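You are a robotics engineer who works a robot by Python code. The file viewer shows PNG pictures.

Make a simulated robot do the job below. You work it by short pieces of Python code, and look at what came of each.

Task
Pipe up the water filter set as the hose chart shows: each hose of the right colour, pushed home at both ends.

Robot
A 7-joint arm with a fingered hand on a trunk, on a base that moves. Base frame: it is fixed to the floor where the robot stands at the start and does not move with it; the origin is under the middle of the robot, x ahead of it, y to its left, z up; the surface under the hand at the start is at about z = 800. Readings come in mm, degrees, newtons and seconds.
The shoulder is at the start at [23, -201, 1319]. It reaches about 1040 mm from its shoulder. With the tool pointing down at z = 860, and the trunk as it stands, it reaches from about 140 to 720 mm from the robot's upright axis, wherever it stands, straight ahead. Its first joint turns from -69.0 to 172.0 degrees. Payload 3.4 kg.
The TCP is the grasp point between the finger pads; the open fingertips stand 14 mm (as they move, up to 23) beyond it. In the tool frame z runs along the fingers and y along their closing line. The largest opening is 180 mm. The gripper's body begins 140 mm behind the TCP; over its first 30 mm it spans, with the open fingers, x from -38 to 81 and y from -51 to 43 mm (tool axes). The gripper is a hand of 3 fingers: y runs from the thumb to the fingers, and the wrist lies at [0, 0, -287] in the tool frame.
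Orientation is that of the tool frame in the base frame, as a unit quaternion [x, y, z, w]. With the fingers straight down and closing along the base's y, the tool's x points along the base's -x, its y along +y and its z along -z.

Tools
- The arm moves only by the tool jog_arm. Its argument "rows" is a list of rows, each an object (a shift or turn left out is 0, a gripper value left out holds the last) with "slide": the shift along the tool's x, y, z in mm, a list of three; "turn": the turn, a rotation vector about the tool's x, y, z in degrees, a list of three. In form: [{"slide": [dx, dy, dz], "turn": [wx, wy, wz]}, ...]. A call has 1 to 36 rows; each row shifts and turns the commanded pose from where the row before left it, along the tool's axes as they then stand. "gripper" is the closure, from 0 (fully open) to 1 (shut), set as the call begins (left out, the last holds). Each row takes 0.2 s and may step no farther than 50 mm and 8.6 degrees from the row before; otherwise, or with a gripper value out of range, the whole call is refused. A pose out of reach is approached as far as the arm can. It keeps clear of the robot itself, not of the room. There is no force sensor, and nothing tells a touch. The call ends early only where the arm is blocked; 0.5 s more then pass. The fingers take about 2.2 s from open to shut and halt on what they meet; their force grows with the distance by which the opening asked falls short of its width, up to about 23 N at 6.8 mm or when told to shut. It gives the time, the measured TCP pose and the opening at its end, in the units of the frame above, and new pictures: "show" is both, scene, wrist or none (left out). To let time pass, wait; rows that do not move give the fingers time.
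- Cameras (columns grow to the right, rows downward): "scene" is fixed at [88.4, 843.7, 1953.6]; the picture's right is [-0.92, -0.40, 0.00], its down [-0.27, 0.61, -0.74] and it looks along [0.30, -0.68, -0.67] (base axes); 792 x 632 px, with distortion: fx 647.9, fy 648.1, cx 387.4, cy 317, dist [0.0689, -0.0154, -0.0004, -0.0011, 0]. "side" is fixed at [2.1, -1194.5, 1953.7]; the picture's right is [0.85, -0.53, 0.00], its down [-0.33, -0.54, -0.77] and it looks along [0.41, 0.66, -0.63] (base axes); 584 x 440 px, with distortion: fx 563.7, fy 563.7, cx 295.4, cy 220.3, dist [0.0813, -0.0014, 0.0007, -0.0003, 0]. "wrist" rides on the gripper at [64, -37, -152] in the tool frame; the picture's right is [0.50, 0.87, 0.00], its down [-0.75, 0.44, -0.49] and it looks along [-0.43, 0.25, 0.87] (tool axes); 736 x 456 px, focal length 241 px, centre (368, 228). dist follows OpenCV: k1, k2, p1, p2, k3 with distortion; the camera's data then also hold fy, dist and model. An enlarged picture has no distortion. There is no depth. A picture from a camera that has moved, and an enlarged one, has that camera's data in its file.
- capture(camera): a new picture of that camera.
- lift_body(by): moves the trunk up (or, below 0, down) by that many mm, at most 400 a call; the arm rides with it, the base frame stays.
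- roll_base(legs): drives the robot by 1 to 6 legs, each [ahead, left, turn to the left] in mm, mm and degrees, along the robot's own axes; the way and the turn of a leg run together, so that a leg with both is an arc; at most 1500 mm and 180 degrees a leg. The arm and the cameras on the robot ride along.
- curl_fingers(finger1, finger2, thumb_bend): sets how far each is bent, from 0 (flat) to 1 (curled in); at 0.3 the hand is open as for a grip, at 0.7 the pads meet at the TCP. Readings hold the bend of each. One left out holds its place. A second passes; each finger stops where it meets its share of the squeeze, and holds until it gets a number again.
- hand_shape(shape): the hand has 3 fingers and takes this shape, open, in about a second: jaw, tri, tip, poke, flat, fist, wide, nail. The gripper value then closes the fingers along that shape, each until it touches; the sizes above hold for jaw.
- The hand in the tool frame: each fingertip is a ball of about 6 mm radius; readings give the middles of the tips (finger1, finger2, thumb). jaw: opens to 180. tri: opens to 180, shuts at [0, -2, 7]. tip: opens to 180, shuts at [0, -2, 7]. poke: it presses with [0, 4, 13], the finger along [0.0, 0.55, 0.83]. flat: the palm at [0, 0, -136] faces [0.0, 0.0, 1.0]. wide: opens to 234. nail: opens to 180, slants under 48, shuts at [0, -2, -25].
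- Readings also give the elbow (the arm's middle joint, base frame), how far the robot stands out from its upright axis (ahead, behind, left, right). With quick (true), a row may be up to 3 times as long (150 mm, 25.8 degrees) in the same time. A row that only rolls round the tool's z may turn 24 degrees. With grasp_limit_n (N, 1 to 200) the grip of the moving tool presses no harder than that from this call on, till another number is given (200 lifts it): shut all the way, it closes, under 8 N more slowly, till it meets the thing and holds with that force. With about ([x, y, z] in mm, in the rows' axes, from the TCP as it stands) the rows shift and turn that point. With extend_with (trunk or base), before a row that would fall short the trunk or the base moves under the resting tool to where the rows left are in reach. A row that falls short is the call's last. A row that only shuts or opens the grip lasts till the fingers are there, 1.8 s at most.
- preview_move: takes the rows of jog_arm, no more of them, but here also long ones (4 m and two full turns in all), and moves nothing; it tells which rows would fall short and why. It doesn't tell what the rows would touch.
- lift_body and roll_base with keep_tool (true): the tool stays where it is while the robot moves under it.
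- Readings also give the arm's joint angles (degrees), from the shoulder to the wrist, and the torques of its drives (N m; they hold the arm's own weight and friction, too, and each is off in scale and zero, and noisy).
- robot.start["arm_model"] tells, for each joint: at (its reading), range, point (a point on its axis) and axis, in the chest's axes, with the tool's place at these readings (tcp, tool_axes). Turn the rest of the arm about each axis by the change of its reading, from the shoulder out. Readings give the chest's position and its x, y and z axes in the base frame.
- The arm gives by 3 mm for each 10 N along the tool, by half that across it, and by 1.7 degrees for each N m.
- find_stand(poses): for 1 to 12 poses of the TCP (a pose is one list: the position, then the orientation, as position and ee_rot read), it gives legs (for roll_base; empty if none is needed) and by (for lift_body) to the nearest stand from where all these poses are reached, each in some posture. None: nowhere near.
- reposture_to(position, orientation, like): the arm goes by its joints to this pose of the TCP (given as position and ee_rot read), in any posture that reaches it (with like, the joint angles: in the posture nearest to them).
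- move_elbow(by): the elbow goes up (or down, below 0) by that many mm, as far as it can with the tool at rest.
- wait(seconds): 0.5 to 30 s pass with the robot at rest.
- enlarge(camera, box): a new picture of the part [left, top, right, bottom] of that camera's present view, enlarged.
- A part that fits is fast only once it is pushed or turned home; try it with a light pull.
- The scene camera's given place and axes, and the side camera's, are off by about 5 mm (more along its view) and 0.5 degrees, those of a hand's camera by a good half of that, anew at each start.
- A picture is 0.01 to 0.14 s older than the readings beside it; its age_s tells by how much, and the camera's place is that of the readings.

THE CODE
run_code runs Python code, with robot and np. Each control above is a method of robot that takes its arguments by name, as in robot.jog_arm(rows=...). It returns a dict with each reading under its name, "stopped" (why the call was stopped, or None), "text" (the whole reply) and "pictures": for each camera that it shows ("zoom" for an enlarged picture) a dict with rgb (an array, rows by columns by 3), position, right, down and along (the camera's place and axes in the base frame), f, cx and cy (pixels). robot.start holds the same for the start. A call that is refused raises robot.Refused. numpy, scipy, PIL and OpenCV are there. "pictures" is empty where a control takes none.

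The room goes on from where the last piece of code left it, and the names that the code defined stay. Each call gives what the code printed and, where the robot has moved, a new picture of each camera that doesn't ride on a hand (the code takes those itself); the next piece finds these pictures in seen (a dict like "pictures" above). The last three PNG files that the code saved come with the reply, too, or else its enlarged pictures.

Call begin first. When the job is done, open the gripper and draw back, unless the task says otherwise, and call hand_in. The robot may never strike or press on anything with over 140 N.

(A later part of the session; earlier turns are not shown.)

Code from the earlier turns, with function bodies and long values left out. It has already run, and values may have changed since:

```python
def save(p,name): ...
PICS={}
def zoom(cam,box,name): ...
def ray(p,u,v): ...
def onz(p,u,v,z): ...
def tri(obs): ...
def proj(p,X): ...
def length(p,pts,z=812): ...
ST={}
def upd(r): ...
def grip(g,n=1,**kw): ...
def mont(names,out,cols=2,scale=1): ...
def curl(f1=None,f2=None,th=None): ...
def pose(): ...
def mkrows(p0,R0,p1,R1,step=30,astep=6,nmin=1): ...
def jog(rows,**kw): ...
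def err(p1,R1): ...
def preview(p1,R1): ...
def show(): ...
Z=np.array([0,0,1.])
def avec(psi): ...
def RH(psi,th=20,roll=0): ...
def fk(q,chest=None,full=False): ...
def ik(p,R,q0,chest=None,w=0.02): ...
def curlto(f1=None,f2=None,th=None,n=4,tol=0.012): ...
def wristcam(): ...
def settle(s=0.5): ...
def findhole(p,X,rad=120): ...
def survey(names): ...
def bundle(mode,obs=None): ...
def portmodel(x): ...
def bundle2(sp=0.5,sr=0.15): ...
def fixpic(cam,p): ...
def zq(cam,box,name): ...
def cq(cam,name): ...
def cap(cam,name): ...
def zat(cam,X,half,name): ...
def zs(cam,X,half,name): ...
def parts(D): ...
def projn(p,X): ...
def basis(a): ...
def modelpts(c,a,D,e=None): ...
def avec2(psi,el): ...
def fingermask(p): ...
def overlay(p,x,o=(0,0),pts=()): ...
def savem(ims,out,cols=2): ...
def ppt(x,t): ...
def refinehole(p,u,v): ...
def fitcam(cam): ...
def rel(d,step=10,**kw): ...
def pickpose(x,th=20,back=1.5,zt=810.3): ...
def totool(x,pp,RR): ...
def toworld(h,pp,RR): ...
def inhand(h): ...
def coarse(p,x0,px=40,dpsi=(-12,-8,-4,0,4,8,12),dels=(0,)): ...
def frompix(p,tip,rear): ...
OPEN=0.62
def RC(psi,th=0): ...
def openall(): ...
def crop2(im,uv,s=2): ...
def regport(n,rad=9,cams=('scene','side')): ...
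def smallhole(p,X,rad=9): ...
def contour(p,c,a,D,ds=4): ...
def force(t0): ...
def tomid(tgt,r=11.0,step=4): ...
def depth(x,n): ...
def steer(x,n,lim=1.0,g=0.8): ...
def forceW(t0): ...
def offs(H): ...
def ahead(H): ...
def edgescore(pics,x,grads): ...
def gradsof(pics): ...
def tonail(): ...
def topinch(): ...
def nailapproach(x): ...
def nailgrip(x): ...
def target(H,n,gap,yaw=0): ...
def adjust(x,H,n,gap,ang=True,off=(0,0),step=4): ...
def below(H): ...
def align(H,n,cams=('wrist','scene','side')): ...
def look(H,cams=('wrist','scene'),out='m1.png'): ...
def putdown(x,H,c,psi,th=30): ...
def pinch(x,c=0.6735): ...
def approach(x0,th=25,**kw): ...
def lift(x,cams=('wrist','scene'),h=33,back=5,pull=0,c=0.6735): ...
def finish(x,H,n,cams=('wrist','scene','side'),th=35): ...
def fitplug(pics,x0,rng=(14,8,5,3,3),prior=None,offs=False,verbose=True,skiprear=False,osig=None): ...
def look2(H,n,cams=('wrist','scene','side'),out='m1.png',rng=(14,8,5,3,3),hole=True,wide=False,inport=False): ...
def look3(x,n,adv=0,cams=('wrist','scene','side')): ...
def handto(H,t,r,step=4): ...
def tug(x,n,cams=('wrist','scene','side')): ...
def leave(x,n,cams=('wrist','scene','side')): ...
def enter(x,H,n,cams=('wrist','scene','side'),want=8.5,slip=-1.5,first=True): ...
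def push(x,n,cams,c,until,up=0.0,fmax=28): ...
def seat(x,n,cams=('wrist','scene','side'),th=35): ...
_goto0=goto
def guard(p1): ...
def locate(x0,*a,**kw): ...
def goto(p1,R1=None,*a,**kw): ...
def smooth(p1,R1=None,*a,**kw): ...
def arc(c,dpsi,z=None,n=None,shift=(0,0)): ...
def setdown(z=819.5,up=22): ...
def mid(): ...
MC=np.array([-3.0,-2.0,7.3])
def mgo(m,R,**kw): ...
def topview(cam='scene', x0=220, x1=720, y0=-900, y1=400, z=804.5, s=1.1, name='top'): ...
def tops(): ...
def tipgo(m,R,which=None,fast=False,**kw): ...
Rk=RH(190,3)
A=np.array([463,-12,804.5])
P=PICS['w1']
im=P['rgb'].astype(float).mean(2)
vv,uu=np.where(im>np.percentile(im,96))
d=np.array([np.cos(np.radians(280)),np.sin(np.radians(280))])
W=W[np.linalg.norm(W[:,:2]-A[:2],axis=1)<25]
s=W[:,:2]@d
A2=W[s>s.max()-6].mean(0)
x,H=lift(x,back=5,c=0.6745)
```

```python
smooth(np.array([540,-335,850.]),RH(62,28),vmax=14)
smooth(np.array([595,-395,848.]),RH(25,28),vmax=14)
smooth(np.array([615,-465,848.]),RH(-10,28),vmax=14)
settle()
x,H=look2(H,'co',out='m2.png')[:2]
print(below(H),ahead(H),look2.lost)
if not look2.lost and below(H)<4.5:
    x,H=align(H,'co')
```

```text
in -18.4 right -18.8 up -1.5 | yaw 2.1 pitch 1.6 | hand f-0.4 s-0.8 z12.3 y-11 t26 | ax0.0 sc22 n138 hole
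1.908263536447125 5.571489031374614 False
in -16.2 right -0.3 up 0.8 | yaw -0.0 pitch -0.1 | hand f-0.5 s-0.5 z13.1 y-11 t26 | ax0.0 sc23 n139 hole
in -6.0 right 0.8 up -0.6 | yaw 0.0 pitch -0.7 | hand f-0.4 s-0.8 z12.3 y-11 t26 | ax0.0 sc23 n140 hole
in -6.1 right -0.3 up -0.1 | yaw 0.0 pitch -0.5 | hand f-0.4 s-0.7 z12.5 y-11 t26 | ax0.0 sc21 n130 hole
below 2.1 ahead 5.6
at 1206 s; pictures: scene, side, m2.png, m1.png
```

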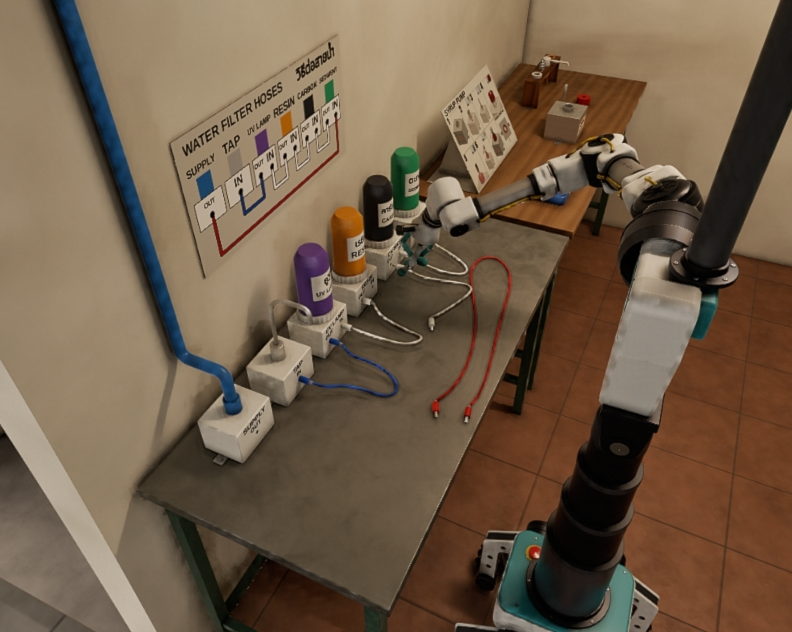

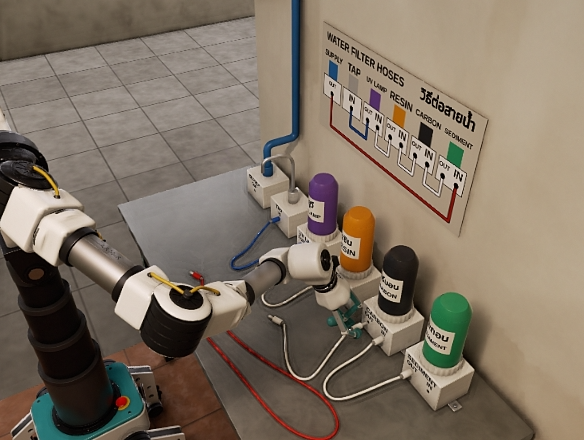

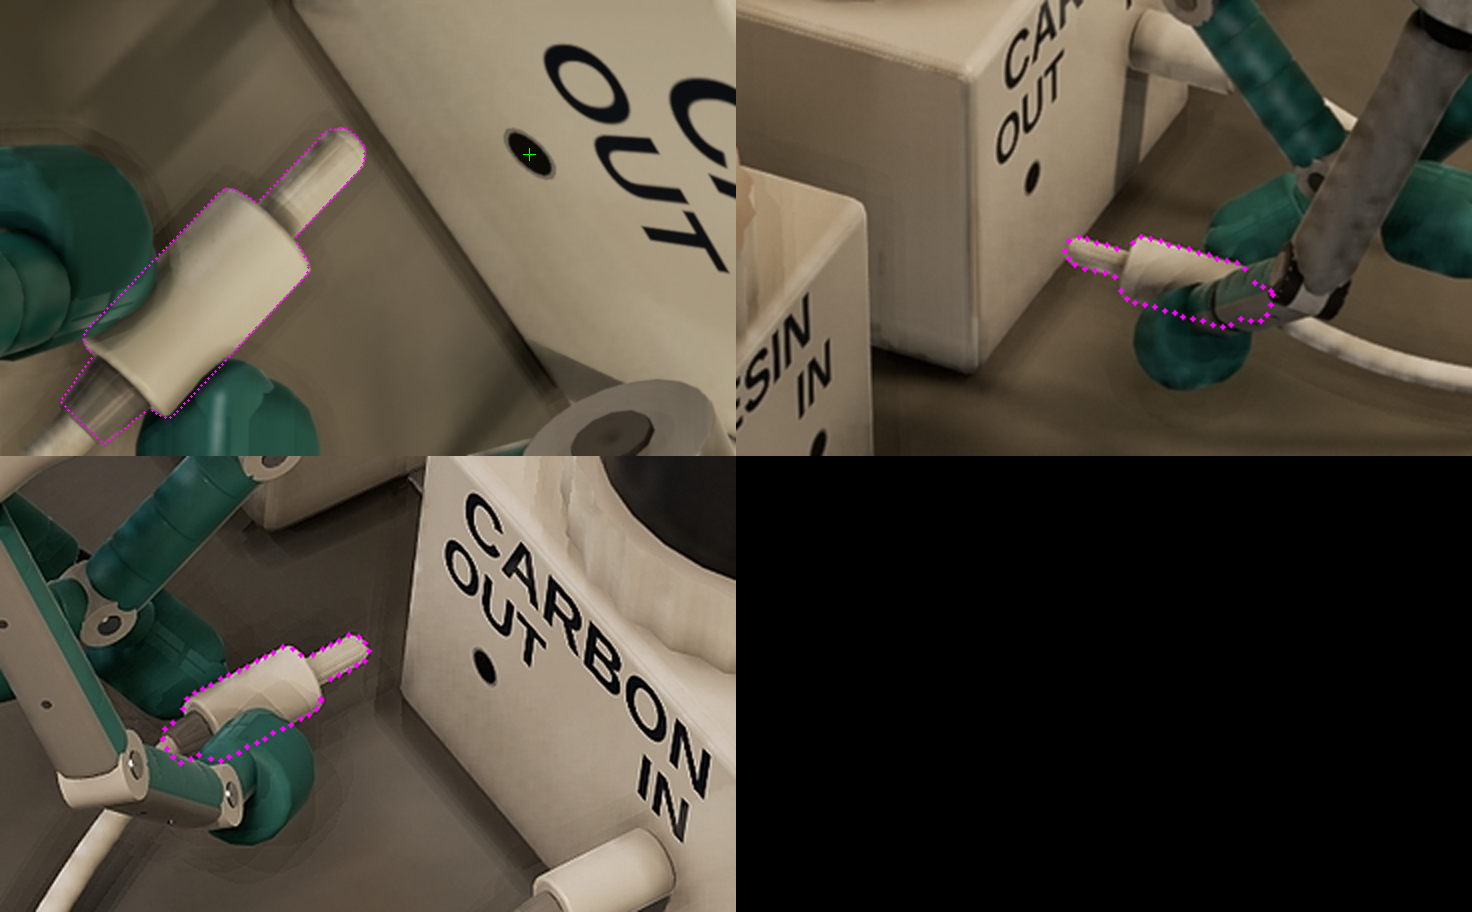

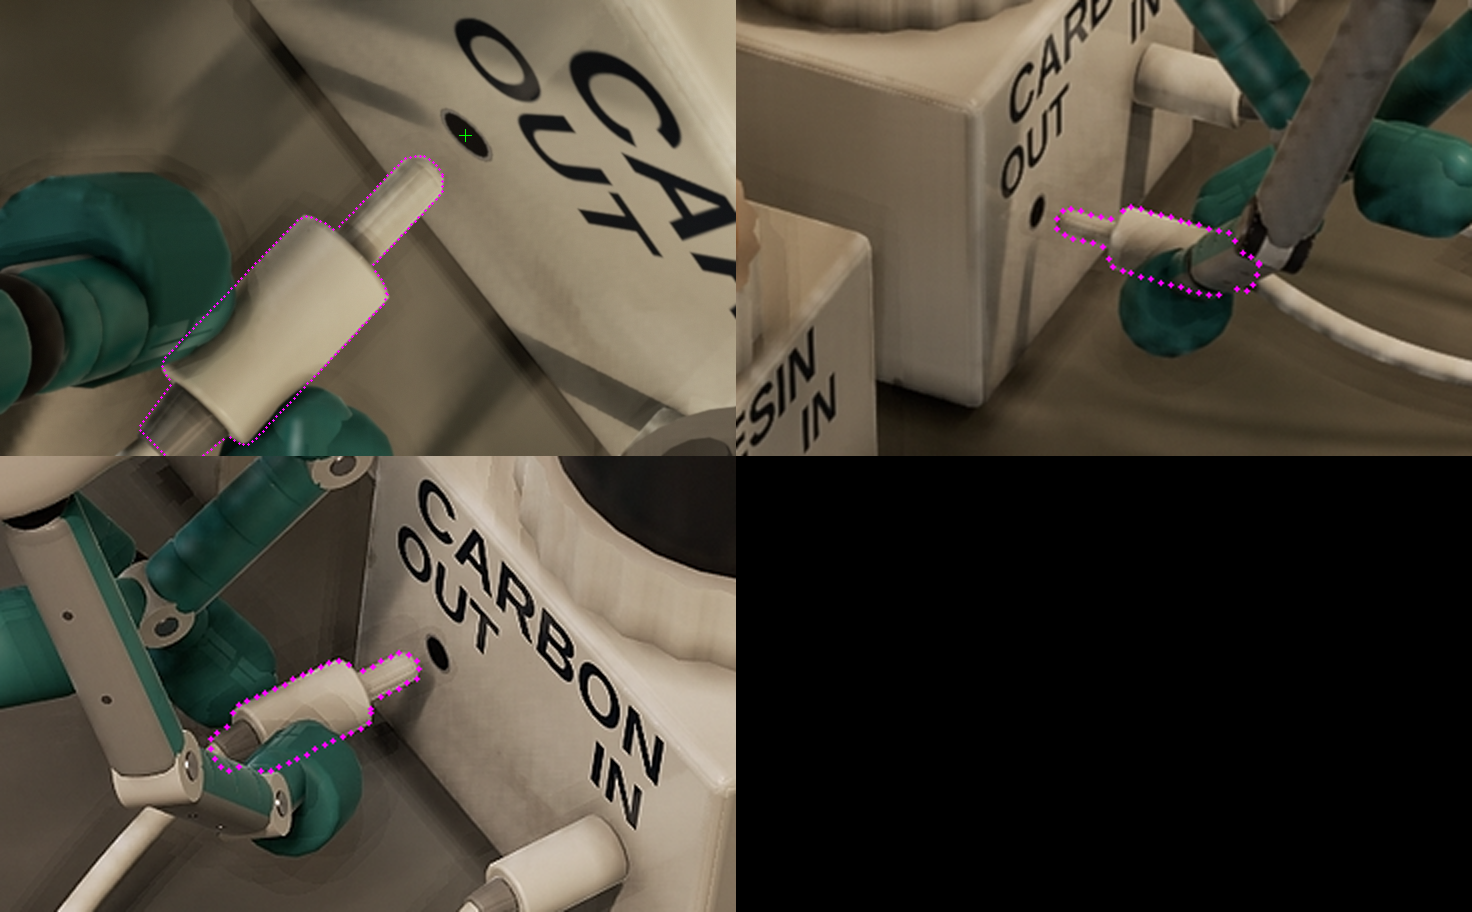

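```python
r=finish(x,H,'co'); print(r)
q=zs('scene',[520,-380,808],80,'p2')
```

```text
in 2.9 right 0.6 up 0.4 | yaw -0.0 pitch -0.5 | hand f-0.4 s-0.6 z12.8 y-11 t26 | ax-0.5 sc20 n117
  F [ 0.4 -0.3 -0.1] below 2.4 ahead 5.7
in 3.8 right 0.2 up 0.1 | yaw 0.3 pitch 0.6 | hand f-0.6 s-0.7 z12.5 y-11 t25 | ax-0.5 sc19 n108
  F [ 2.4  0.4 -0.9] below 2.3 ahead 5.3
in 5.0 right 0.1 up 0.0 | yaw -1.3 pitch 1.7 | hand f-1.6 s-0.6 z12.1 y-9 t24 | ax-0.5 sc20 n105
  F [ 4.1  0.2 -0. ] below 2.1 ahead 5.1
in 5.8 right 0.1 up 0.2 | yaw -1.6 pitch 2.3 | hand f-3.2 s-0.4 z11.8 y-9 t23 | ax0.0 sc21 n100
  F [ 5.2  0.5 -0.4] below 2.6 ahead 3.5
in 5.9 right -0.0 up 0.4 | yaw -0.3 pitch 4.9 | hand f-6.0 s0.0 z11.9 y-10 t20 | ax0.0 sc20 n91
  F [ 4.5  0.6 -0.9] below 3.8 ahead 0.7
in 6.0 right -0.0 up 0.5 | yaw -0.1 pitch 4.6 | hand f-8.6 s0.4 z12.6 y-10 t21 | ax0.0 sc21 n87
  F [ 3.1  0.4 -0.2] below 5.5 ahead -1.8
-- seat
in 5.9 right 0.2 up 0.3 | yaw -0.3 pitch 3.5 | hand f-9.3 s-0.1 z11.9 y-10 t22 | ax0.0 sc22 n153
in 5.9 right 0.1 up 0.2 | yaw -0.4 pitch 3.3 | hand f11.0 s0.0 z17.3 y0 t32 | ax0.0 sc23 n146
in 5.8 right 0.1 up 0.1 | yaw -0.0 pitch 2.9 | hand f11.8 s-0.3 z16.9 y-0 t32 | ax0.0 sc18 n144
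   below -1.1 ahead 20.4 [[-10.7, 5.5, 7.0], [-0.3, -11.0, 7.1]]
in 5.9 right 0.2 up -0.3 | yaw -0.4 pitch 2.0 | hand f10.0 s-0.2 z15.9 y0 t33 | ax0.0 sc14 n135
  F [1.4 0.  0.2] below -1.5 ahead 17.4 [[-9.3, 5.7, 8.2], [-0.3, -11.0, 7.1]]
in 6.0 right 0.1 up 0.1 | yaw -0.2 pitch 4.1 | hand f7.0 s-0.3 z16.7 y-0 t31 | ax0.5 sc15 n129
  F [3.2 0.3 0.2] below 1.0 ahead 16.8 [[-11.4, 5.1, 7.6], [-0.3, -12.2, 6.9]]
in 5.0 right 0.2 up 0.9 | yaw -3.8 pitch 16.2 | hand f-0.8 s-2.5 z20.7 y4 t19 | ax-3.0 sc15 n117
  F [-0.2 -1.3 -3.1] below 10.5 ahead 9.9 [[-12.0, 3.2, 8.4], [0.2, -10.7, 6.7]]
in 4.2 right 0.0 up 0.3 | yaw -1.4 pitch 9.0 | hand f2.6 s0.1 z17.8 y1 t26 | ax-0.5 sc24 n157
in 4.2 right 0.0 up 0.3 | yaw -1.5 pitch 8.8 | hand f2.6 s0.1 z17.8 y1 t26 | ax0.0 sc24 n158
in 4.1 right -0.1 up 0.4 | yaw -1.4 pitch 7.7 | hand f13.3 s0.4 z15.5 y1 t27 | ax0.0 sc19 n160
   below -1.0 ahead 20.7 [[-10.0, 6.6, 7.2], [-0.5, -10.5, 6.4]]
in 4.1 right -0.0 up 0.3 | yaw -0.4 pitch 6.4 | hand f11.5 s-0.2 z13.3 y0 t29 | ax0.0 sc19 n152
  F [0.7 0.  0.3] below -2.5 ahead 18.4 [[-10.2, 5.6, 6.9], [-0.5, -10.5, 6.4]]
in 4.9 right 0.1 up 0.3 | yaw -0.4 pitch 3.6 | hand f10.5 s-0.3 z12.5 y0 t31 | ax0.5 sc15 n136
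  F [ 1.1 -0.3  1.8] below -4.4 ahead 16.3 [[-10.3, 5.7, 7.7], [0.5, -11.4, 7.8]]
in 5.1 right 0.0 up 0.2 | yaw -0.8 pitch 4.1 | hand f12.0 s-0.4 z13.4 y0 t31 | ax0.0 sc21 n149
in 5.1 right 0.0 up 0.1 | yaw -0.8 pitch 4.1 | hand f12.0 s-0.4 z13.4 y0 t31 | ax0.0 sc21 n148
in 4.9 right -0.0 up 0.2 | yaw -1.2 pitch 4.0 | hand f11.7 s0.2 z17.7 y1 t31 | ax0.0 sc16 n144
   below 0.3 ahead 20.3 [[-10.3, 5.8, 6.6], [0.3, -10.7, 7.3]]
in 5.1 right 0.1 up -0.0 | yaw -0.4 pitch 4.2 | hand f10.0 s-0.1 z17.0 y0 t31 | ax0.0 sc17 n144
  F [ 1.7  0.3 -0.6] below 0.6 ahead 18.5 [[-10.3, 5.8, 6.6], [0.3, -10.7, 7.3]]
in 5.1 right 0.2 up 0.0 | yaw -1.0 pitch 4.4 | hand f8.7 s-0.1 z16.6 y1 t31 | ax0.5 sc15 n135
  F [4.  0.1 0.4] below 0.1 ahead 17.0 [[-9.9, 5.3, 8.0], [-0.1, -11.3, 7.7]]
in 6.1 right 0.2 up 0.0 | yaw -0.2 pitch 4.6 | hand f7.7 s-0.6 z15.8 y-0 t30 | ax0.5 sc15 n131
  F [ 4.2 -0.3 -0.1] below -0.2 ahead 16.3 [[-11.1, 5.5, 8.2], [0.6, -13.0, 7.3]]
in 6.2 right -0.1 up 0.3 | yaw 1.8 pitch 3.5 | hand f6.2 s0.5 z15.1 y-2 t31 | ax0.0 sc15 n127
  F [ 3.5 -0.7  2.4] below -1.0 ahead 15.1 [[-12.7, 5.2, 8.3], [-0.2, -11.7, 8.0]]
in 9.6 right 0.2 up 0.4 | yaw -1.9 pitch 2.1 | hand f5.6 s-0.9 z14.9 y2 t33 | ax0.5 sc15 n114
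  F [ 3.  -1.4 -0.2] below -0.4 ahead 16.2 [[-12.5, 2.9, 5.3], [-0.1, -14.0, 7.6]]
in 9.8 right -0.1 up 0.3 | yaw 0.8 pitch 1.3 | hand f6.1 s0.6 z14.2 y-1 t34 | ax0.0 sc23 n136
in 9.8 right -0.1 up 0.3 | yaw 0.8 pitch 1.3 | hand f6.1 s0.7 z14.2 y-1 t34 | ax0.0 sc22 n133
in 9.5 right -0.3 up 0.5 | yaw 1.6 pitch 0.1 | hand f12.3 s-0.4 z19.3 y-2 t35 | ax0.0 sc16 n126
   below 0.8 ahead 20.2 [[-7.0, 6.2, 7.4], [-0.4, -8.7, 6.8]]
in 9.9 right -0.3 up 0.4 | yaw 1.2 pitch 0.1 | hand f11.8 s-0.3 z19.2 y-2 t35 | ax0.0 sc16 n122
  F [ 4.3  0.1 -1.6] below 1.0 ahead 19.7 [[-7.0, 6.2, 7.4], [-0.4, -8.7, 6.8]]
in 10.0 right -0.3 up 0.7 | yaw 1.1 pitch 1.4 | hand f11.1 s-0.6 z18.4 y-2 t33 | ax0.0 sc16 n124
  F [ 7.3  0.6 -1.7] below 0.4 ahead 19.2 [[-9.1, 5.2, 7.0], [0.4, -9.1, 8.1]]
in 10.5 right -0.1 up 0.5 | yaw 0.3 pitch 2.2 | hand f9.8 s-0.6 z17.6 y-1 t32 | ax0.0 sc17 n117
  F [ 8.9  0.  -2.3] below 0.3 ahead 18.2 [[-9.8, 4.1, 7.0], [0.4, -9.1, 8.1]]
in 11.0 right -0.1 up 0.4 | yaw 0.1 pitch 2.3 | hand f8.1 s-0.4 z16.0 y-0 t32 | ax0.0 sc15 n106
  F [ 7.9  0.  -0.8] below -0.7 ahead 15.4 [[-9.2, 6.3, 8.4], [-0.7, -10.3, 8.3]]
in 11.8 right -0.3 up 0.3 | yaw 1.5 pitch 0.4 | hand f9.0 s0.1 z15.8 y-2 t34 | ax0.0 sc16 n102
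  F [13.7  0.3 -2.4] below -0.2 ahead 15.0 [[-7.9, 7.3, 8.2], [0.5, -8.4, 7.0]]
in 15.8 right -0.4 up 0.3 | yaw 1.6 pitch -0.3 | hand f8.8 s1.2 z16.5 y-2 t35 | ax0.5 sc11 n102
  F [12.6  1.  -2.9] below -0.4 ahead 15.5 [[-9.5, 7.2, 8.8], [0.5, -8.4, 7.0]]
  last F [16.5  2.2 -4.1]
in 15.8 right -0.4 up 0.4 | yaw 1.2 pitch -0.7 | hand f11.6 s0.5 z19.4 y-2 t36 | ax0.0 sc18 n123
-- leave
in 15.8 right -0.4 up 0.5 | yaw 1.3 pitch -0.5 | hand f11.6 s0.4 z19.4 y-2 t36 | ax0.0 sc18 n126
in 16.0 right -0.4 up 0.7 | yaw 1.2 pitch 0.1 | hand f-1.3 s0.2 z10.1 y-2 t35 | ax1.0 sc13 n75
  pull [-7.3 -0.6  3.3]
in 16.2 right -0.1 up -0.2 | yaw 0.4 pitch -1.7 | hand f8.8 s0.6 z84.5 y-1 t37 | ax2.0 sc16 n125
DONE
(array([ 655.33, -483.56,  840.61,   -2.12,   -1.69]), (array([-7.64, -3.93, 12.55]), array([0.88, 0.32, 0.35])), True)
at 1259 s; pictures: scene, side, m2.png, m1.png, p2.png
```

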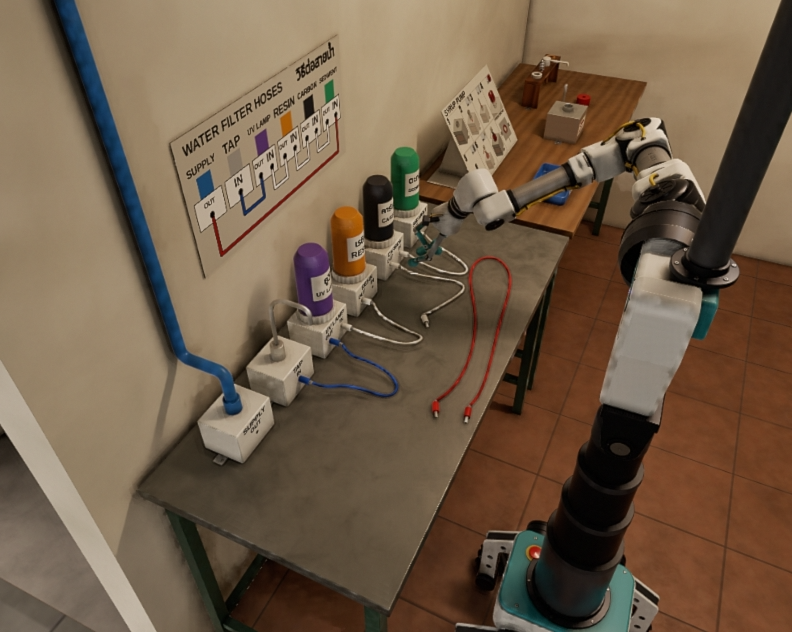

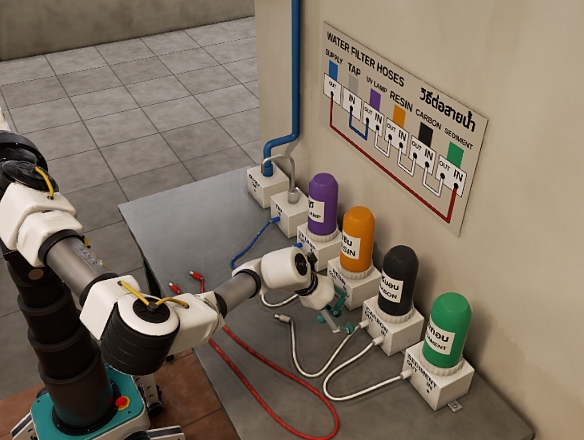

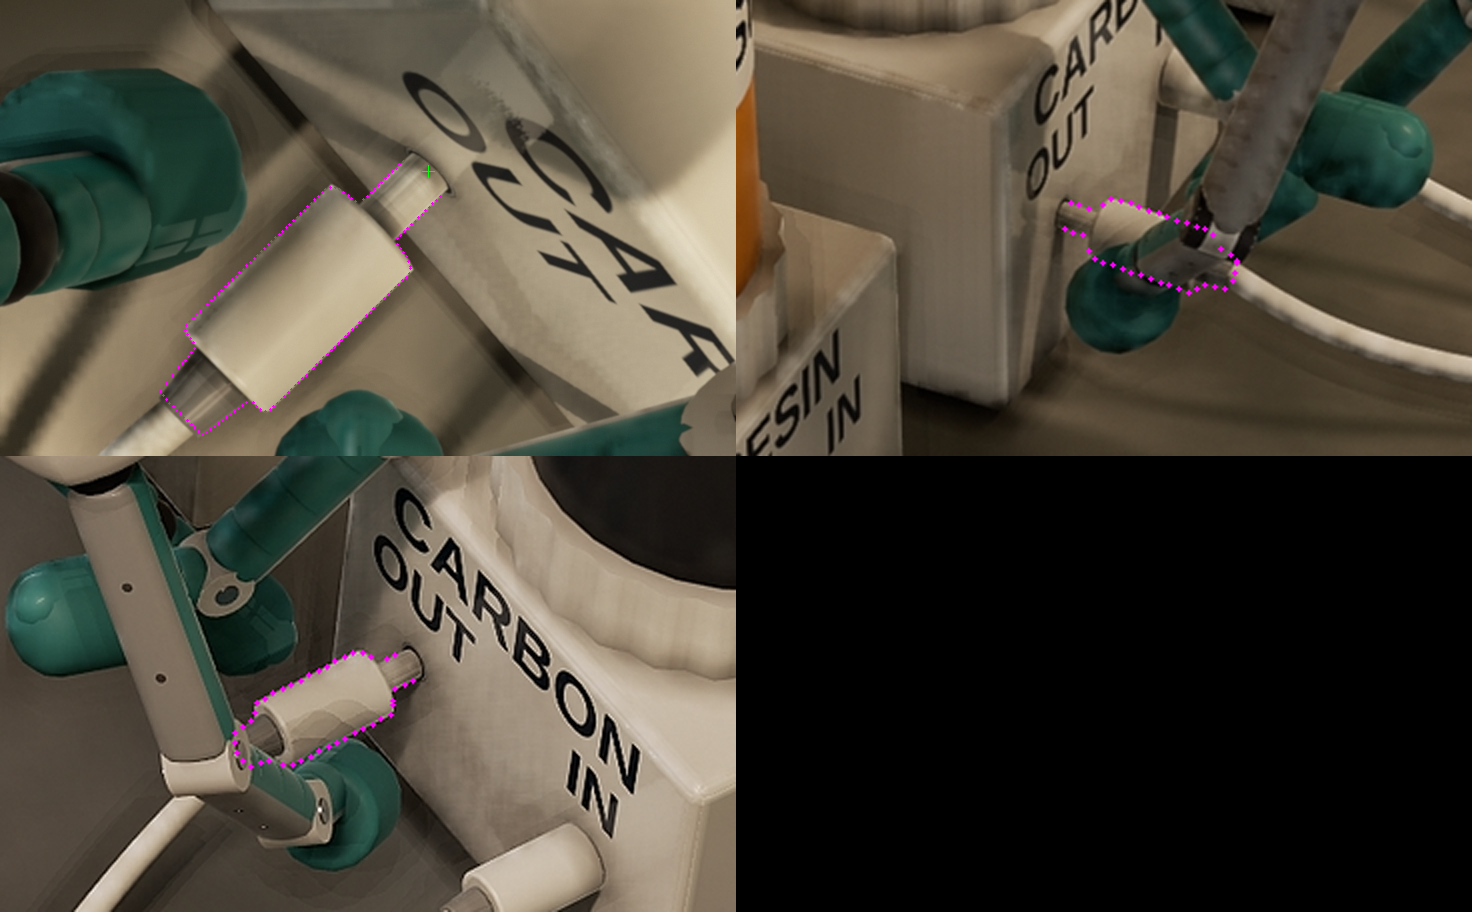

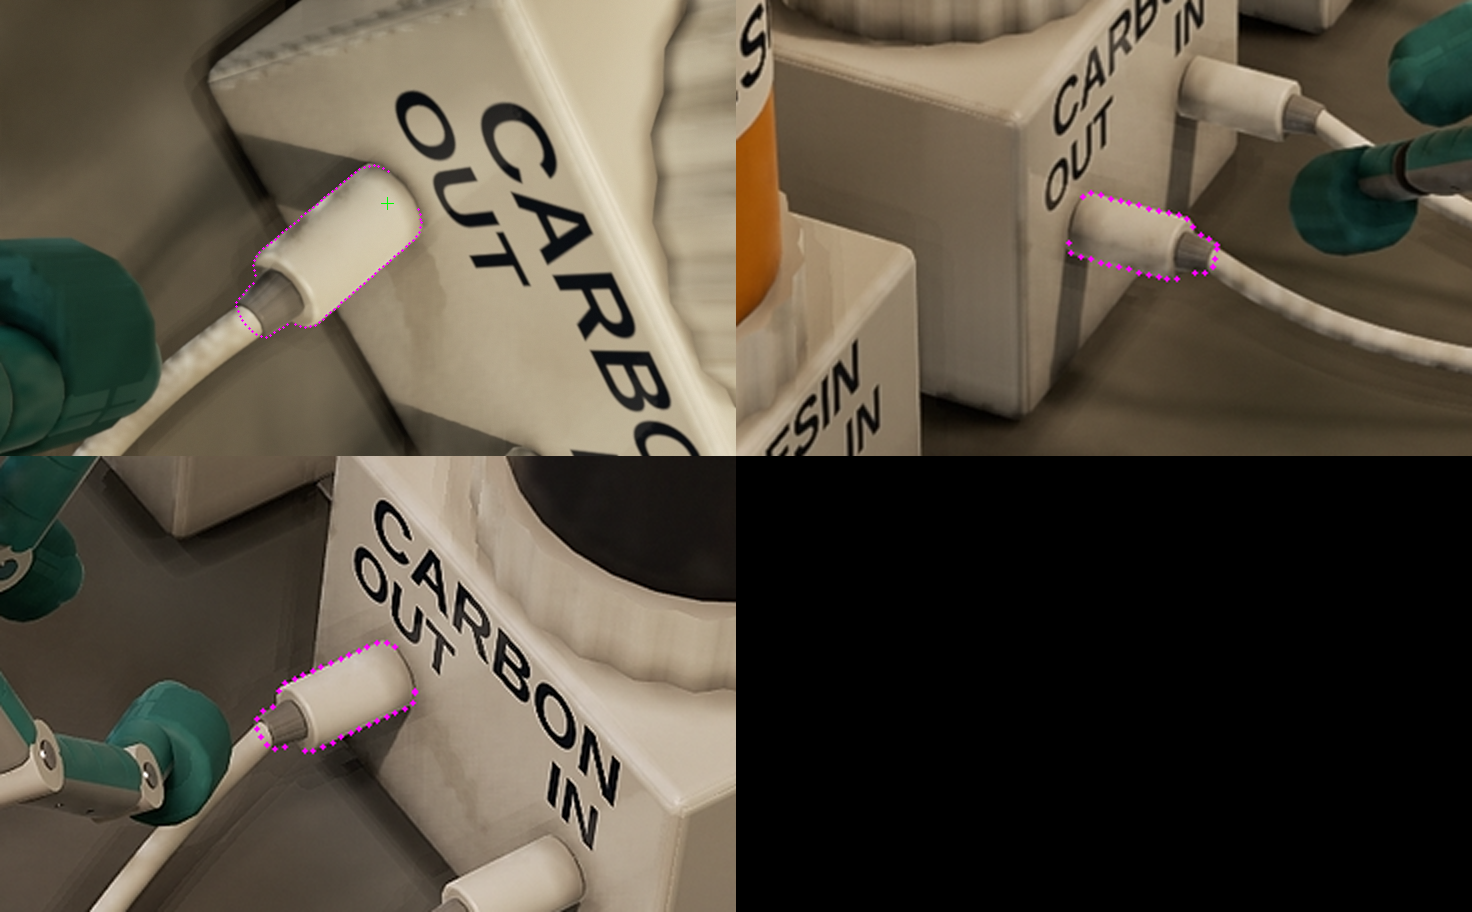

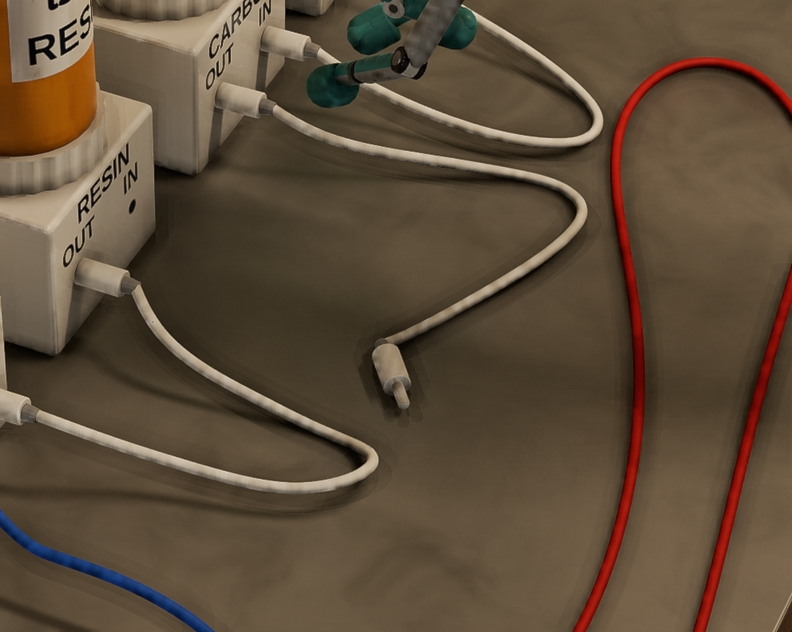

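```python
x=frompix(PICS['p2'],(404,405),(381,341)); print(x)
goto(np.array([540,-420,905.]),RH(55,27))
goto(np.array([x[0],x[1]-3,870.]),RH(x[3],27))
settle()
q=zs('wrist',x[:3],70,'w1')
x=locate(x)
x=approach(x,th=27,back=3,hover=33)
x,H=lift(x,back=3,c=0.6745)
print(lift.ok,ST['joint angles'])
```

```text
[ 507.89 -339.97  808.3   125.22   -2.  ]
fit [ 507.97 -339.56  808.32  124.82   -1.25] n [148] rms 0.49
fit [ 508.19 -339.86  808.31  124.76   -1.47] n [162] rms 0.39
fit [ 508.98 -339.87  808.32  124.87   -0.92] n [193] rms 0.52
to go [ -0.11  -1.06 -15.02] yaw err [0.22 0.42 0.08]
closed -1.5 [507.7, -339.7, 820.5] [[-11.6, 7.5, 8.2], [0.4, -13.2, 8.0]] [ 0.1 -0.4 -0.1]
  down 2 [507.8, -340.1, 817.3] [ 0.2  0.1 -3.6] [[-11.0, 8.1, 7.7], [-0.8, -13.4, 7.3]]
at [ 507.2  -338.42  812.21] | yaw 126.8 pitch -1.2 | hand f-4.1 s0.1 z10.0 y0 t28 | ax0.0 sc23 n134
below 0.2 ahead 2.6 [[-11.7, 8.2, 8.8], [0.0, -13.0, 8.3]]
at [ 506.99 -336.98  838.96] | yaw 127.1 pitch -0.3 | hand f-4.1 s0.2 z10.2 y0 t27 | ax0.0 sc20 n130
below 0.5 ahead 2.7 [[-11.7, 8.2, 8.8], [0.0, -13.0, 8.3]]
True [64.9, 57.5, -79.9, 84.0, 103.9, -81.9, -43.0]
at 1278 s; pictures: scene, side, w1.png, m2.png
```

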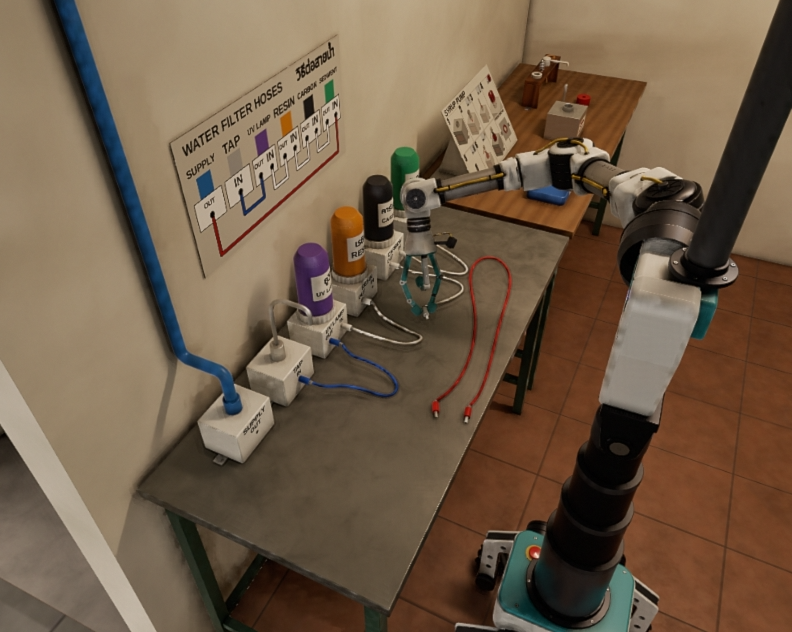

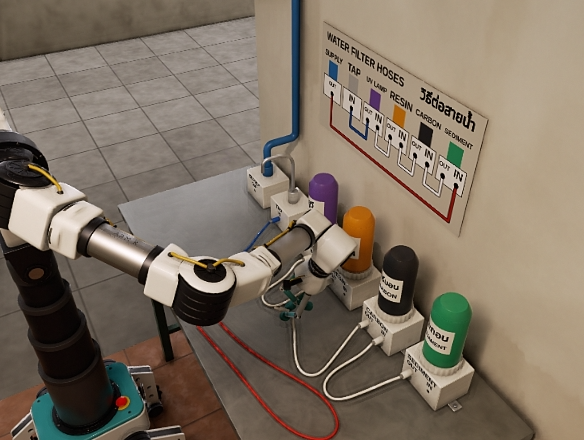

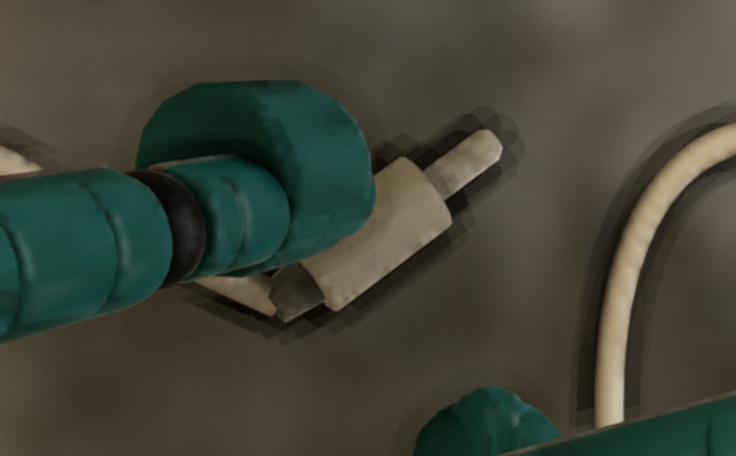

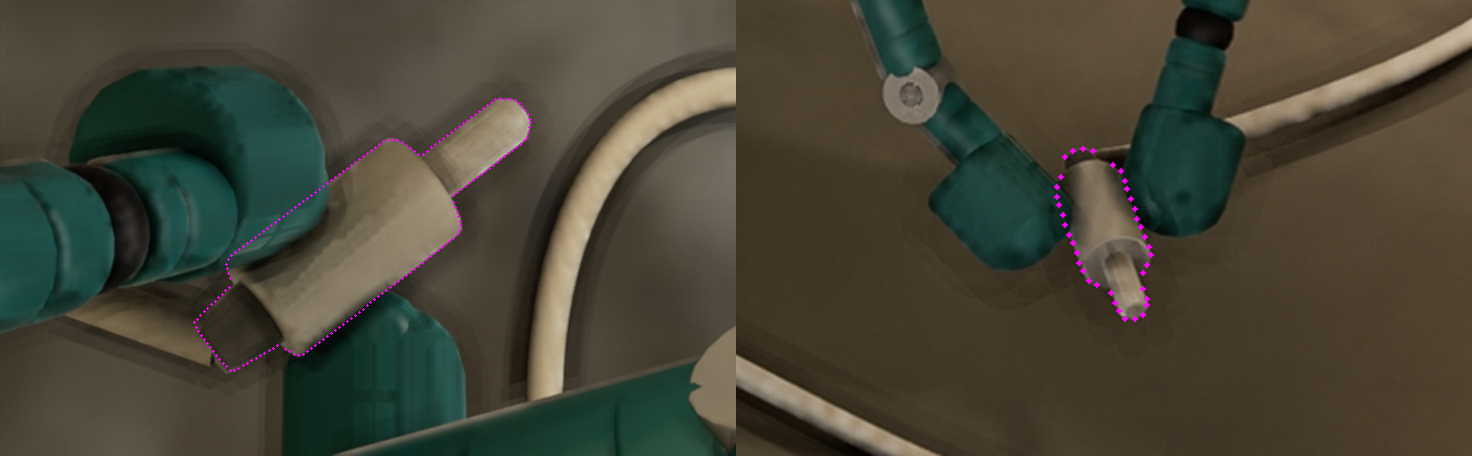

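```python
smooth(np.array([535,-342,848.]),RH(62,27),vmax=14)
smooth(np.array([585,-362,848.]),RH(15,27),vmax=14)
smooth(np.array([612,-371,848.]),RH(0,27),vmax=14)
settle()
x,H=look2(H,'ri',out='m2.png')[:2]
print(below(H),ahead(H),look2.lost)
if not look2.lost and below(H)<4.5:
    x,H=align(H,'ri')
```

```text
in -31.1 right -2.5 up -3.7 | yaw 3.7 pitch 0.0 | hand f-4.2 s0.2 z10.8 y-1 t27 | ax0.0 sc23 n137 hole
1.3410002946927941 2.537451136142545 False
in -16.2 right -0.9 up 0.2 | yaw -0.1 pitch 0.2 | hand f-4.2 s0.2 z10.9 y-1 t26 | ax0.0 sc28 n142 hole
in -6.3 right -0.0 up -0.0 | yaw 0.0 pitch 0.1 | hand f-4.2 s0.3 z10.9 y-1 t26 | ax0.0 sc26 n146 hole
below 1.5 ahead 2.6
at 1296 s; pictures: scene, side, m2.png, m1.png
```

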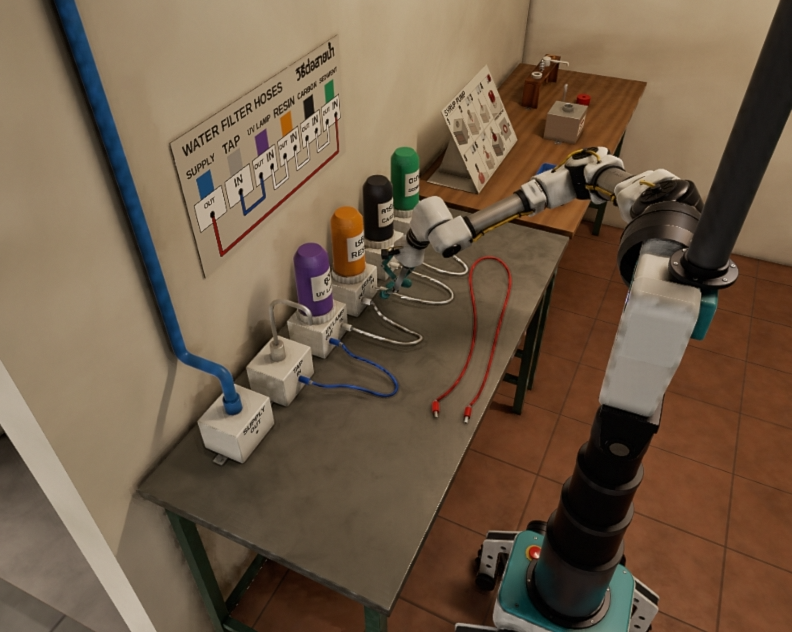

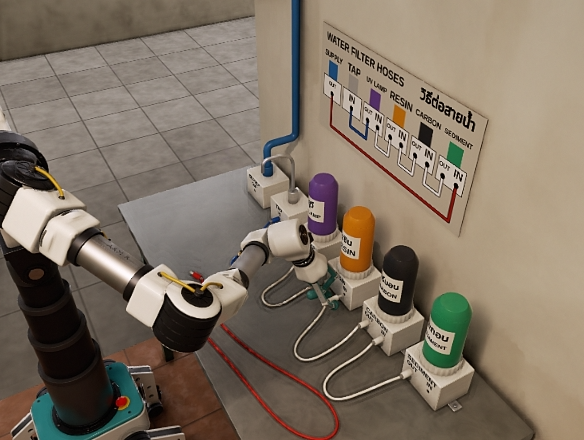

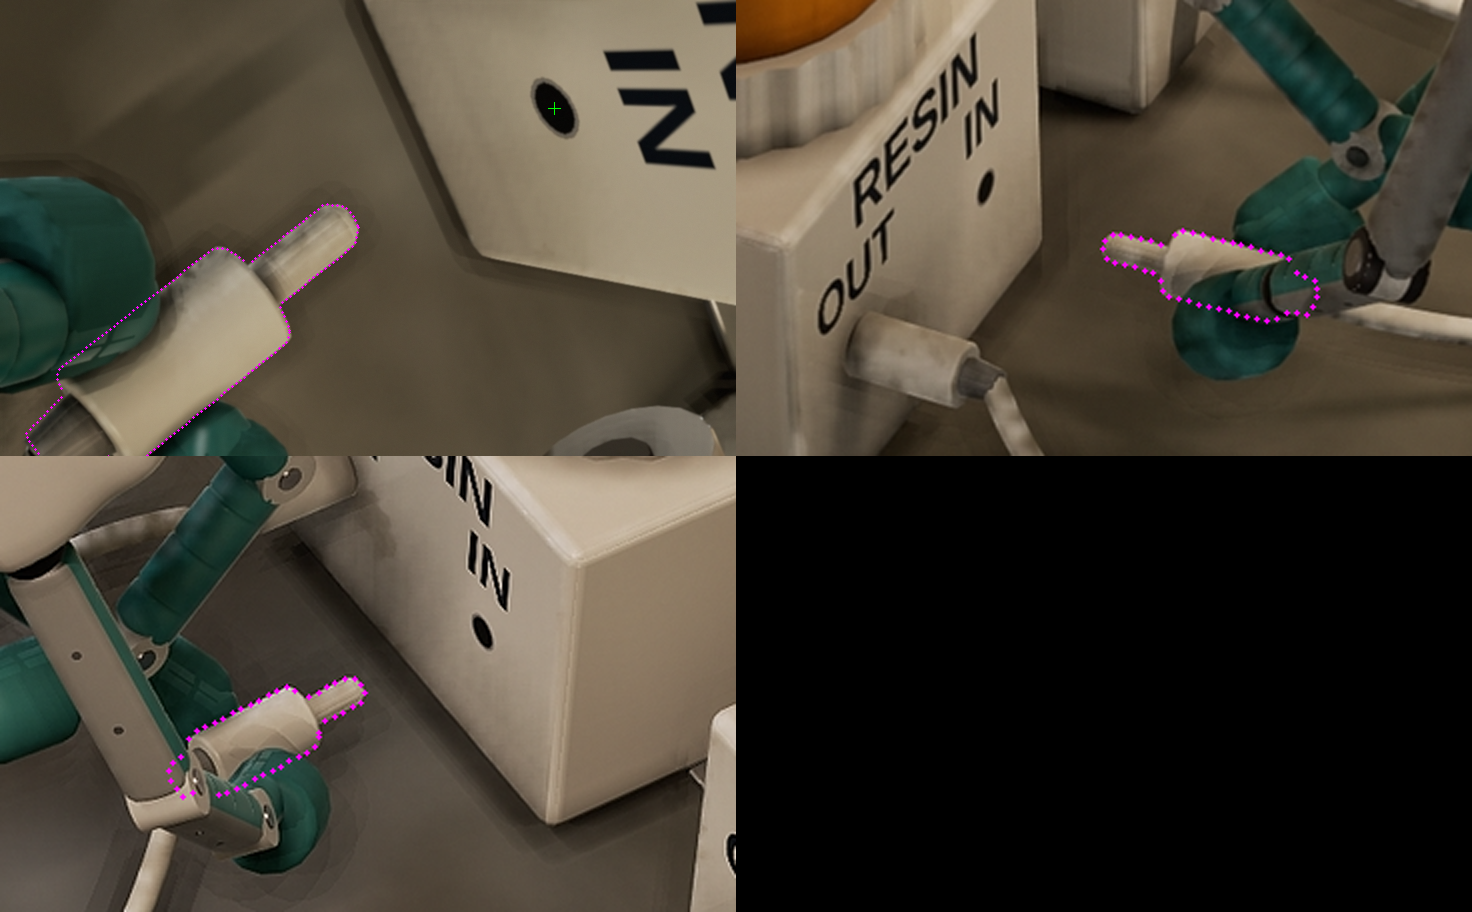

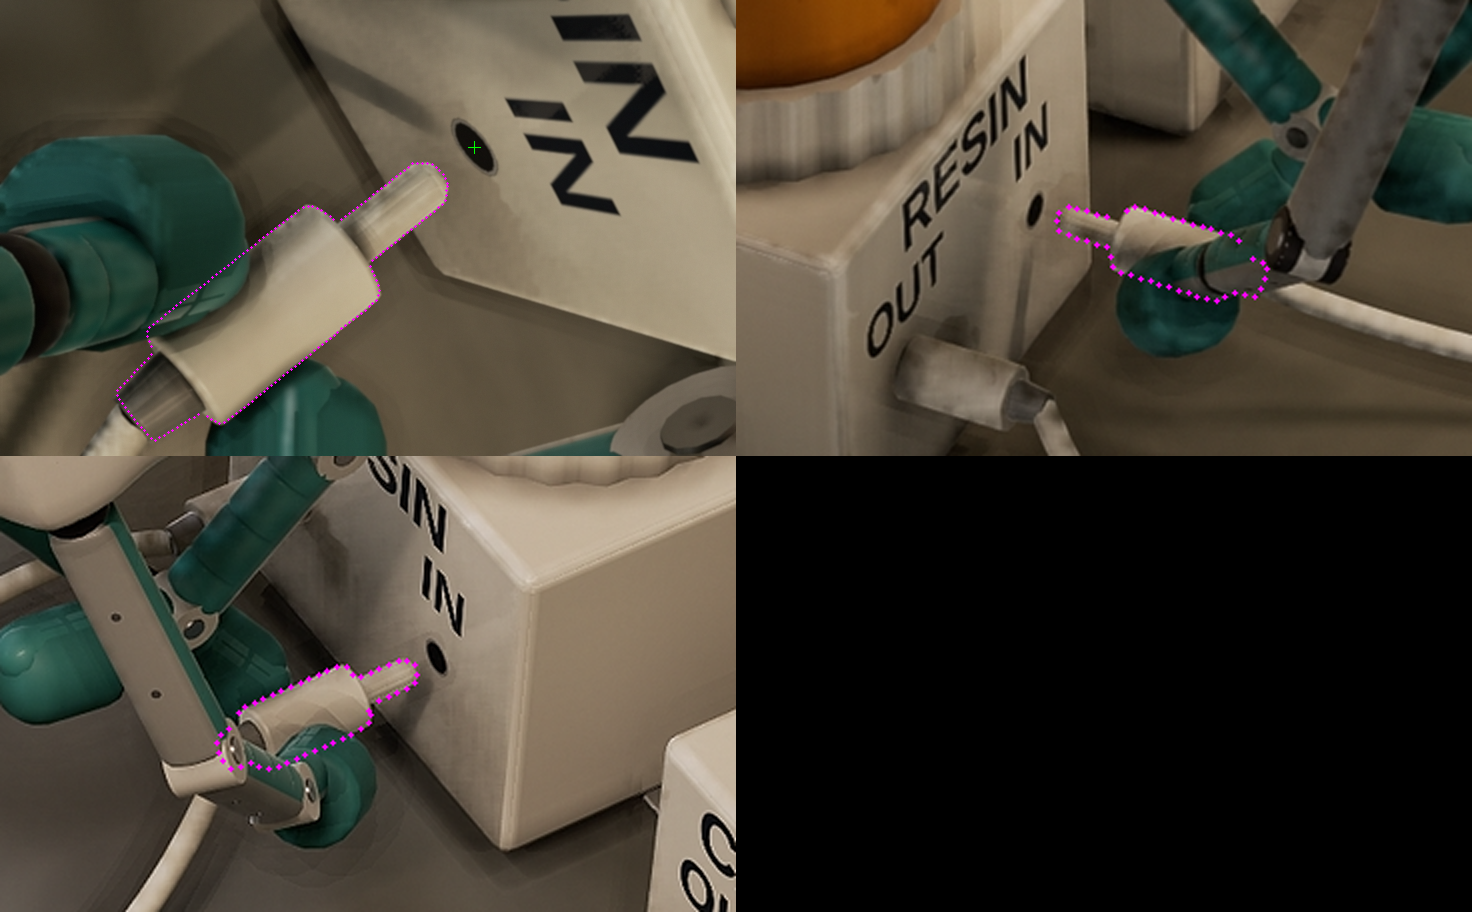

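```python
r=finish(x,H,'ri'); print(r)
```

```text
in 3.1 right -0.2 up 0.1 | yaw 0.2 pitch 0.8 | hand f-4.2 s0.1 z10.8 y-2 t26 | ax0.0 sc21 n114
  F [0.1 0.  0.7] below 1.4 ahead 2.5
in 3.9 right 0.0 up 0.1 | yaw 0.8 pitch -0.0 | hand f-4.6 s0.2 z11.1 y-2 t26 | ax0.0 sc21 n113
  F [ 1.6 -0.3  0.6] below 1.9 ahead 2.3
in 5.2 right 0.1 up 0.2 | yaw 0.2 pitch 2.1 | hand f-5.6 s-0.1 z10.7 y-1 t24 | ax0.0 sc20 n109
  F [ 4.6  0.2 -0.7] below 1.4 ahead 1.7
in 5.5 right 0.0 up 0.2 | yaw -0.5 pitch 1.4 | hand f-6.9 s-0.2 z10.8 y-1 t25 | ax0.0 sc20 n97
  F [ 5.3  0.3 -0.2] below 2.1 ahead 1.2
in 5.6 right 0.0 up 0.3 | yaw -0.7 pitch 2.9 | hand f-11.1 s-0.0 z11.3 y-0 t24 | ax0.0 sc21 n92
  F [ 5.   0.1 -0.9] below 4.4 ahead -2.1
-- seat
in 5.6 right 0.0 up 0.3 | yaw -0.2 pitch 3.4 | hand f-11.9 s-0.4 z9.9 y-1 t23 | ax0.0 sc20 n155
in 5.5 right -0.2 up 0.5 | yaw -0.4 pitch 3.2 | hand f10.3 s-0.6 z19.3 y1 t32 | ax0.5 sc23 n149
in 5.5 right -0.0 up 0.3 | yaw -0.7 pitch 3.1 | hand f12.5 s-0.5 z17.3 y1 t32 | ax0.0 sc18 n148
   below -1.4 ahead 20.4 [[-10.2, 5.7, 8.7], [-0.1, -10.3, 6.8]]
in 5.8 right 0.1 up 0.1 | yaw -0.8 pitch 3.3 | hand f10.4 s-0.3 z16.1 y1 t32 | ax0.0 sc15 n143
  F [0.7 0.4 0.1] below -1.3 ahead 18.0 [[-10.2, 5.7, 8.7], [-0.1, -10.3, 6.8]]
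in 5.6 right -0.0 up 0.2 | yaw -0.4 pitch 0.5 | hand f8.4 s-0.0 z16.3 y1 t34 | ax0.5 sc16 n128
  F [ 3.7  0.3 -0.4] below 0.1 ahead 16.9 [[-10.1, 6.0, 6.7], [-0.1, -10.3, 6.8]]
in 6.2 right 0.0 up 0.0 | yaw 0.1 pitch 1.2 | hand f8.0 s-0.2 z16.3 y0 t34 | ax0.0 sc15 n128
  F [ 6.5 -0.  -0.3] below 0.0 ahead 16.6 [[-10.3, 5.0, 7.4], [-0.1, -10.3, 6.8]]
in 9.9 right 0.1 up 0.0 | yaw -0.4 pitch 2.6 | hand f8.3 s0.0 z15.7 y1 t32 | ax0.0 sc15 n116
  F [ 4.6 -0.3  0.5] below -0.2 ahead 16.5 [[-10.3, 5.0, 7.4], [-0.1, -10.3, 6.8]]
in 9.9 right -0.1 up -0.0 | yaw 0.8 pitch 0.5 | hand f9.1 s-0.0 z17.0 y-1 t34 | ax0.0 sc25 n133
in 9.9 right -0.2 up 0.1 | yaw 0.9 pitch 0.5 | hand f9.1 s-0.1 z16.9 y-1 t34 | ax0.5 sc24 n133
in 10.1 right -0.1 up -0.1 | yaw 0.9 pitch -0.1 | hand f12.2 s0.0 z18.8 y-1 t35 | ax-0.5 sc18 n125
   below -0.8 ahead 20.4 [[-8.7, 5.0, 7.8], [-0.7, -8.6, 7.8]]
in 10.1 right 0.0 up -0.1 | yaw 0.4 pitch 0.3 | hand f11.8 s-0.0 z18.8 y-0 t34 | ax0.0 sc16 n125
  F [ 1.7 -0.   0.8] below -0.4 ahead 20.0 [[-8.7, 5.0, 7.8], [-0.7, -8.6, 7.8]]
in 10.8 right -0.0 up -0.0 | yaw -0.8 pitch 0.3 | hand f11.2 s0.0 z18.4 y1 t34 | ax-0.5 sc16 n121
  F [ 5.3 -0.2 -0.1] below -0.8 ahead 19.2 [[-9.1, 4.1, 7.9], [0.6, -10.0, 8.5]]
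in 11.4 right 0.0 up 0.0 | yaw -0.6 pitch 0.9 | hand f8.3 s0.7 z15.6 y1 t34 | ax0.5 sc15 n106
  F [ 3.8 -0.3 -1. ] below -0.0 ahead 15.3 [[-8.5, 5.5, 7.1], [0.4, -9.3, 7.2]]
in 11.7 right -0.1 up -0.0 | yaw 0.4 pitch 0.3 | hand f8.8 s0.7 z16.2 y-0 t34 | ax0.0 sc16 n102
  F [ 7.3 -0.1 -1.7] below -0.0 ahead 16.1 [[-8.5, 5.4, 7.4], [0.1, -8.7, 6.9]]
in 11.8 right 0.0 up 0.2 | yaw -1.6 pitch 0.7 | hand f6.7 s-0.3 z15.5 y2 t34 | ax0.0 sc16 n103
  F [ 9.7 -0.  -2. ] below -0.2 ahead 15.1 [[-9.1, 2.3, 6.6], [0.5, -11.1, 7.8]]
in 12.7 right -0.2 up 0.3 | yaw 1.1 pitch 2.4 | hand f5.0 s1.1 z15.8 y-1 t32 | ax0.0 sc19 n100
  F [12.   1.1 -2.5] below -0.8 ahead 13.6 [[-12.5, 5.0, 9.6], [-0.4, -10.2, 9.0]]
in 12.7 right -0.3 up 0.3 | yaw 2.4 pitch 1.4 | hand f5.3 s2.6 z14.6 y-3 t33 | ax0.0 sc18 n96
  F [14.5  2.  -1.7] below 0.4 ahead 13.0 [[-11.3, 7.4, 7.9], [-0.5, -8.5, 6.6]]
in 15.5 right -0.5 up 0.3 | yaw 3.1 pitch 1.2 | hand f5.7 s3.1 z14.8 y-4 t33 | ax0.0 sc18 n97
  F [13.4  0.9 -0.8] below 0.2 ahead 12.9 [[-11.3, 7.4, 7.9], [-0.2, -7.8, 7.4]]
  last F [15.1  1.3 -0.7]
in 16.0 right -0.3 up 0.0 | yaw 1.6 pitch -0.3 | hand f5.7 s1.3 z15.8 y-2 t35 | ax0.0 sc21 n126
-- leave
in 16.0 right -0.3 up -0.0 | yaw 1.5 pitch -0.5 | hand f5.7 s1.3 z15.8 y-2 t35 | ax0.0 sc21 n124
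in 15.9 right -0.2 up 0.5 | yaw 0.7 pitch 0.1 | hand f-1.6 s0.2 z10.7 y-1 t35 | ax0.5 sc15 n78
  pull [-3.7  0.4  1. ]
in 16.1 right 0.1 up -0.6 | yaw -0.2 pitch -2.1 | hand f8.8 s0.5 z84.4 y0 t37 | ax0.0 sc17 n127
DONE
(array([ 660.04, -373.53,  840.53,   -2.65,   -2.15]), (array([-9.58, -5.57, 11.27]), array([0.8 , 0.45, 0.4 ])), True)
at 1331 s; pictures: scene, side, m2.png, m1.png
```

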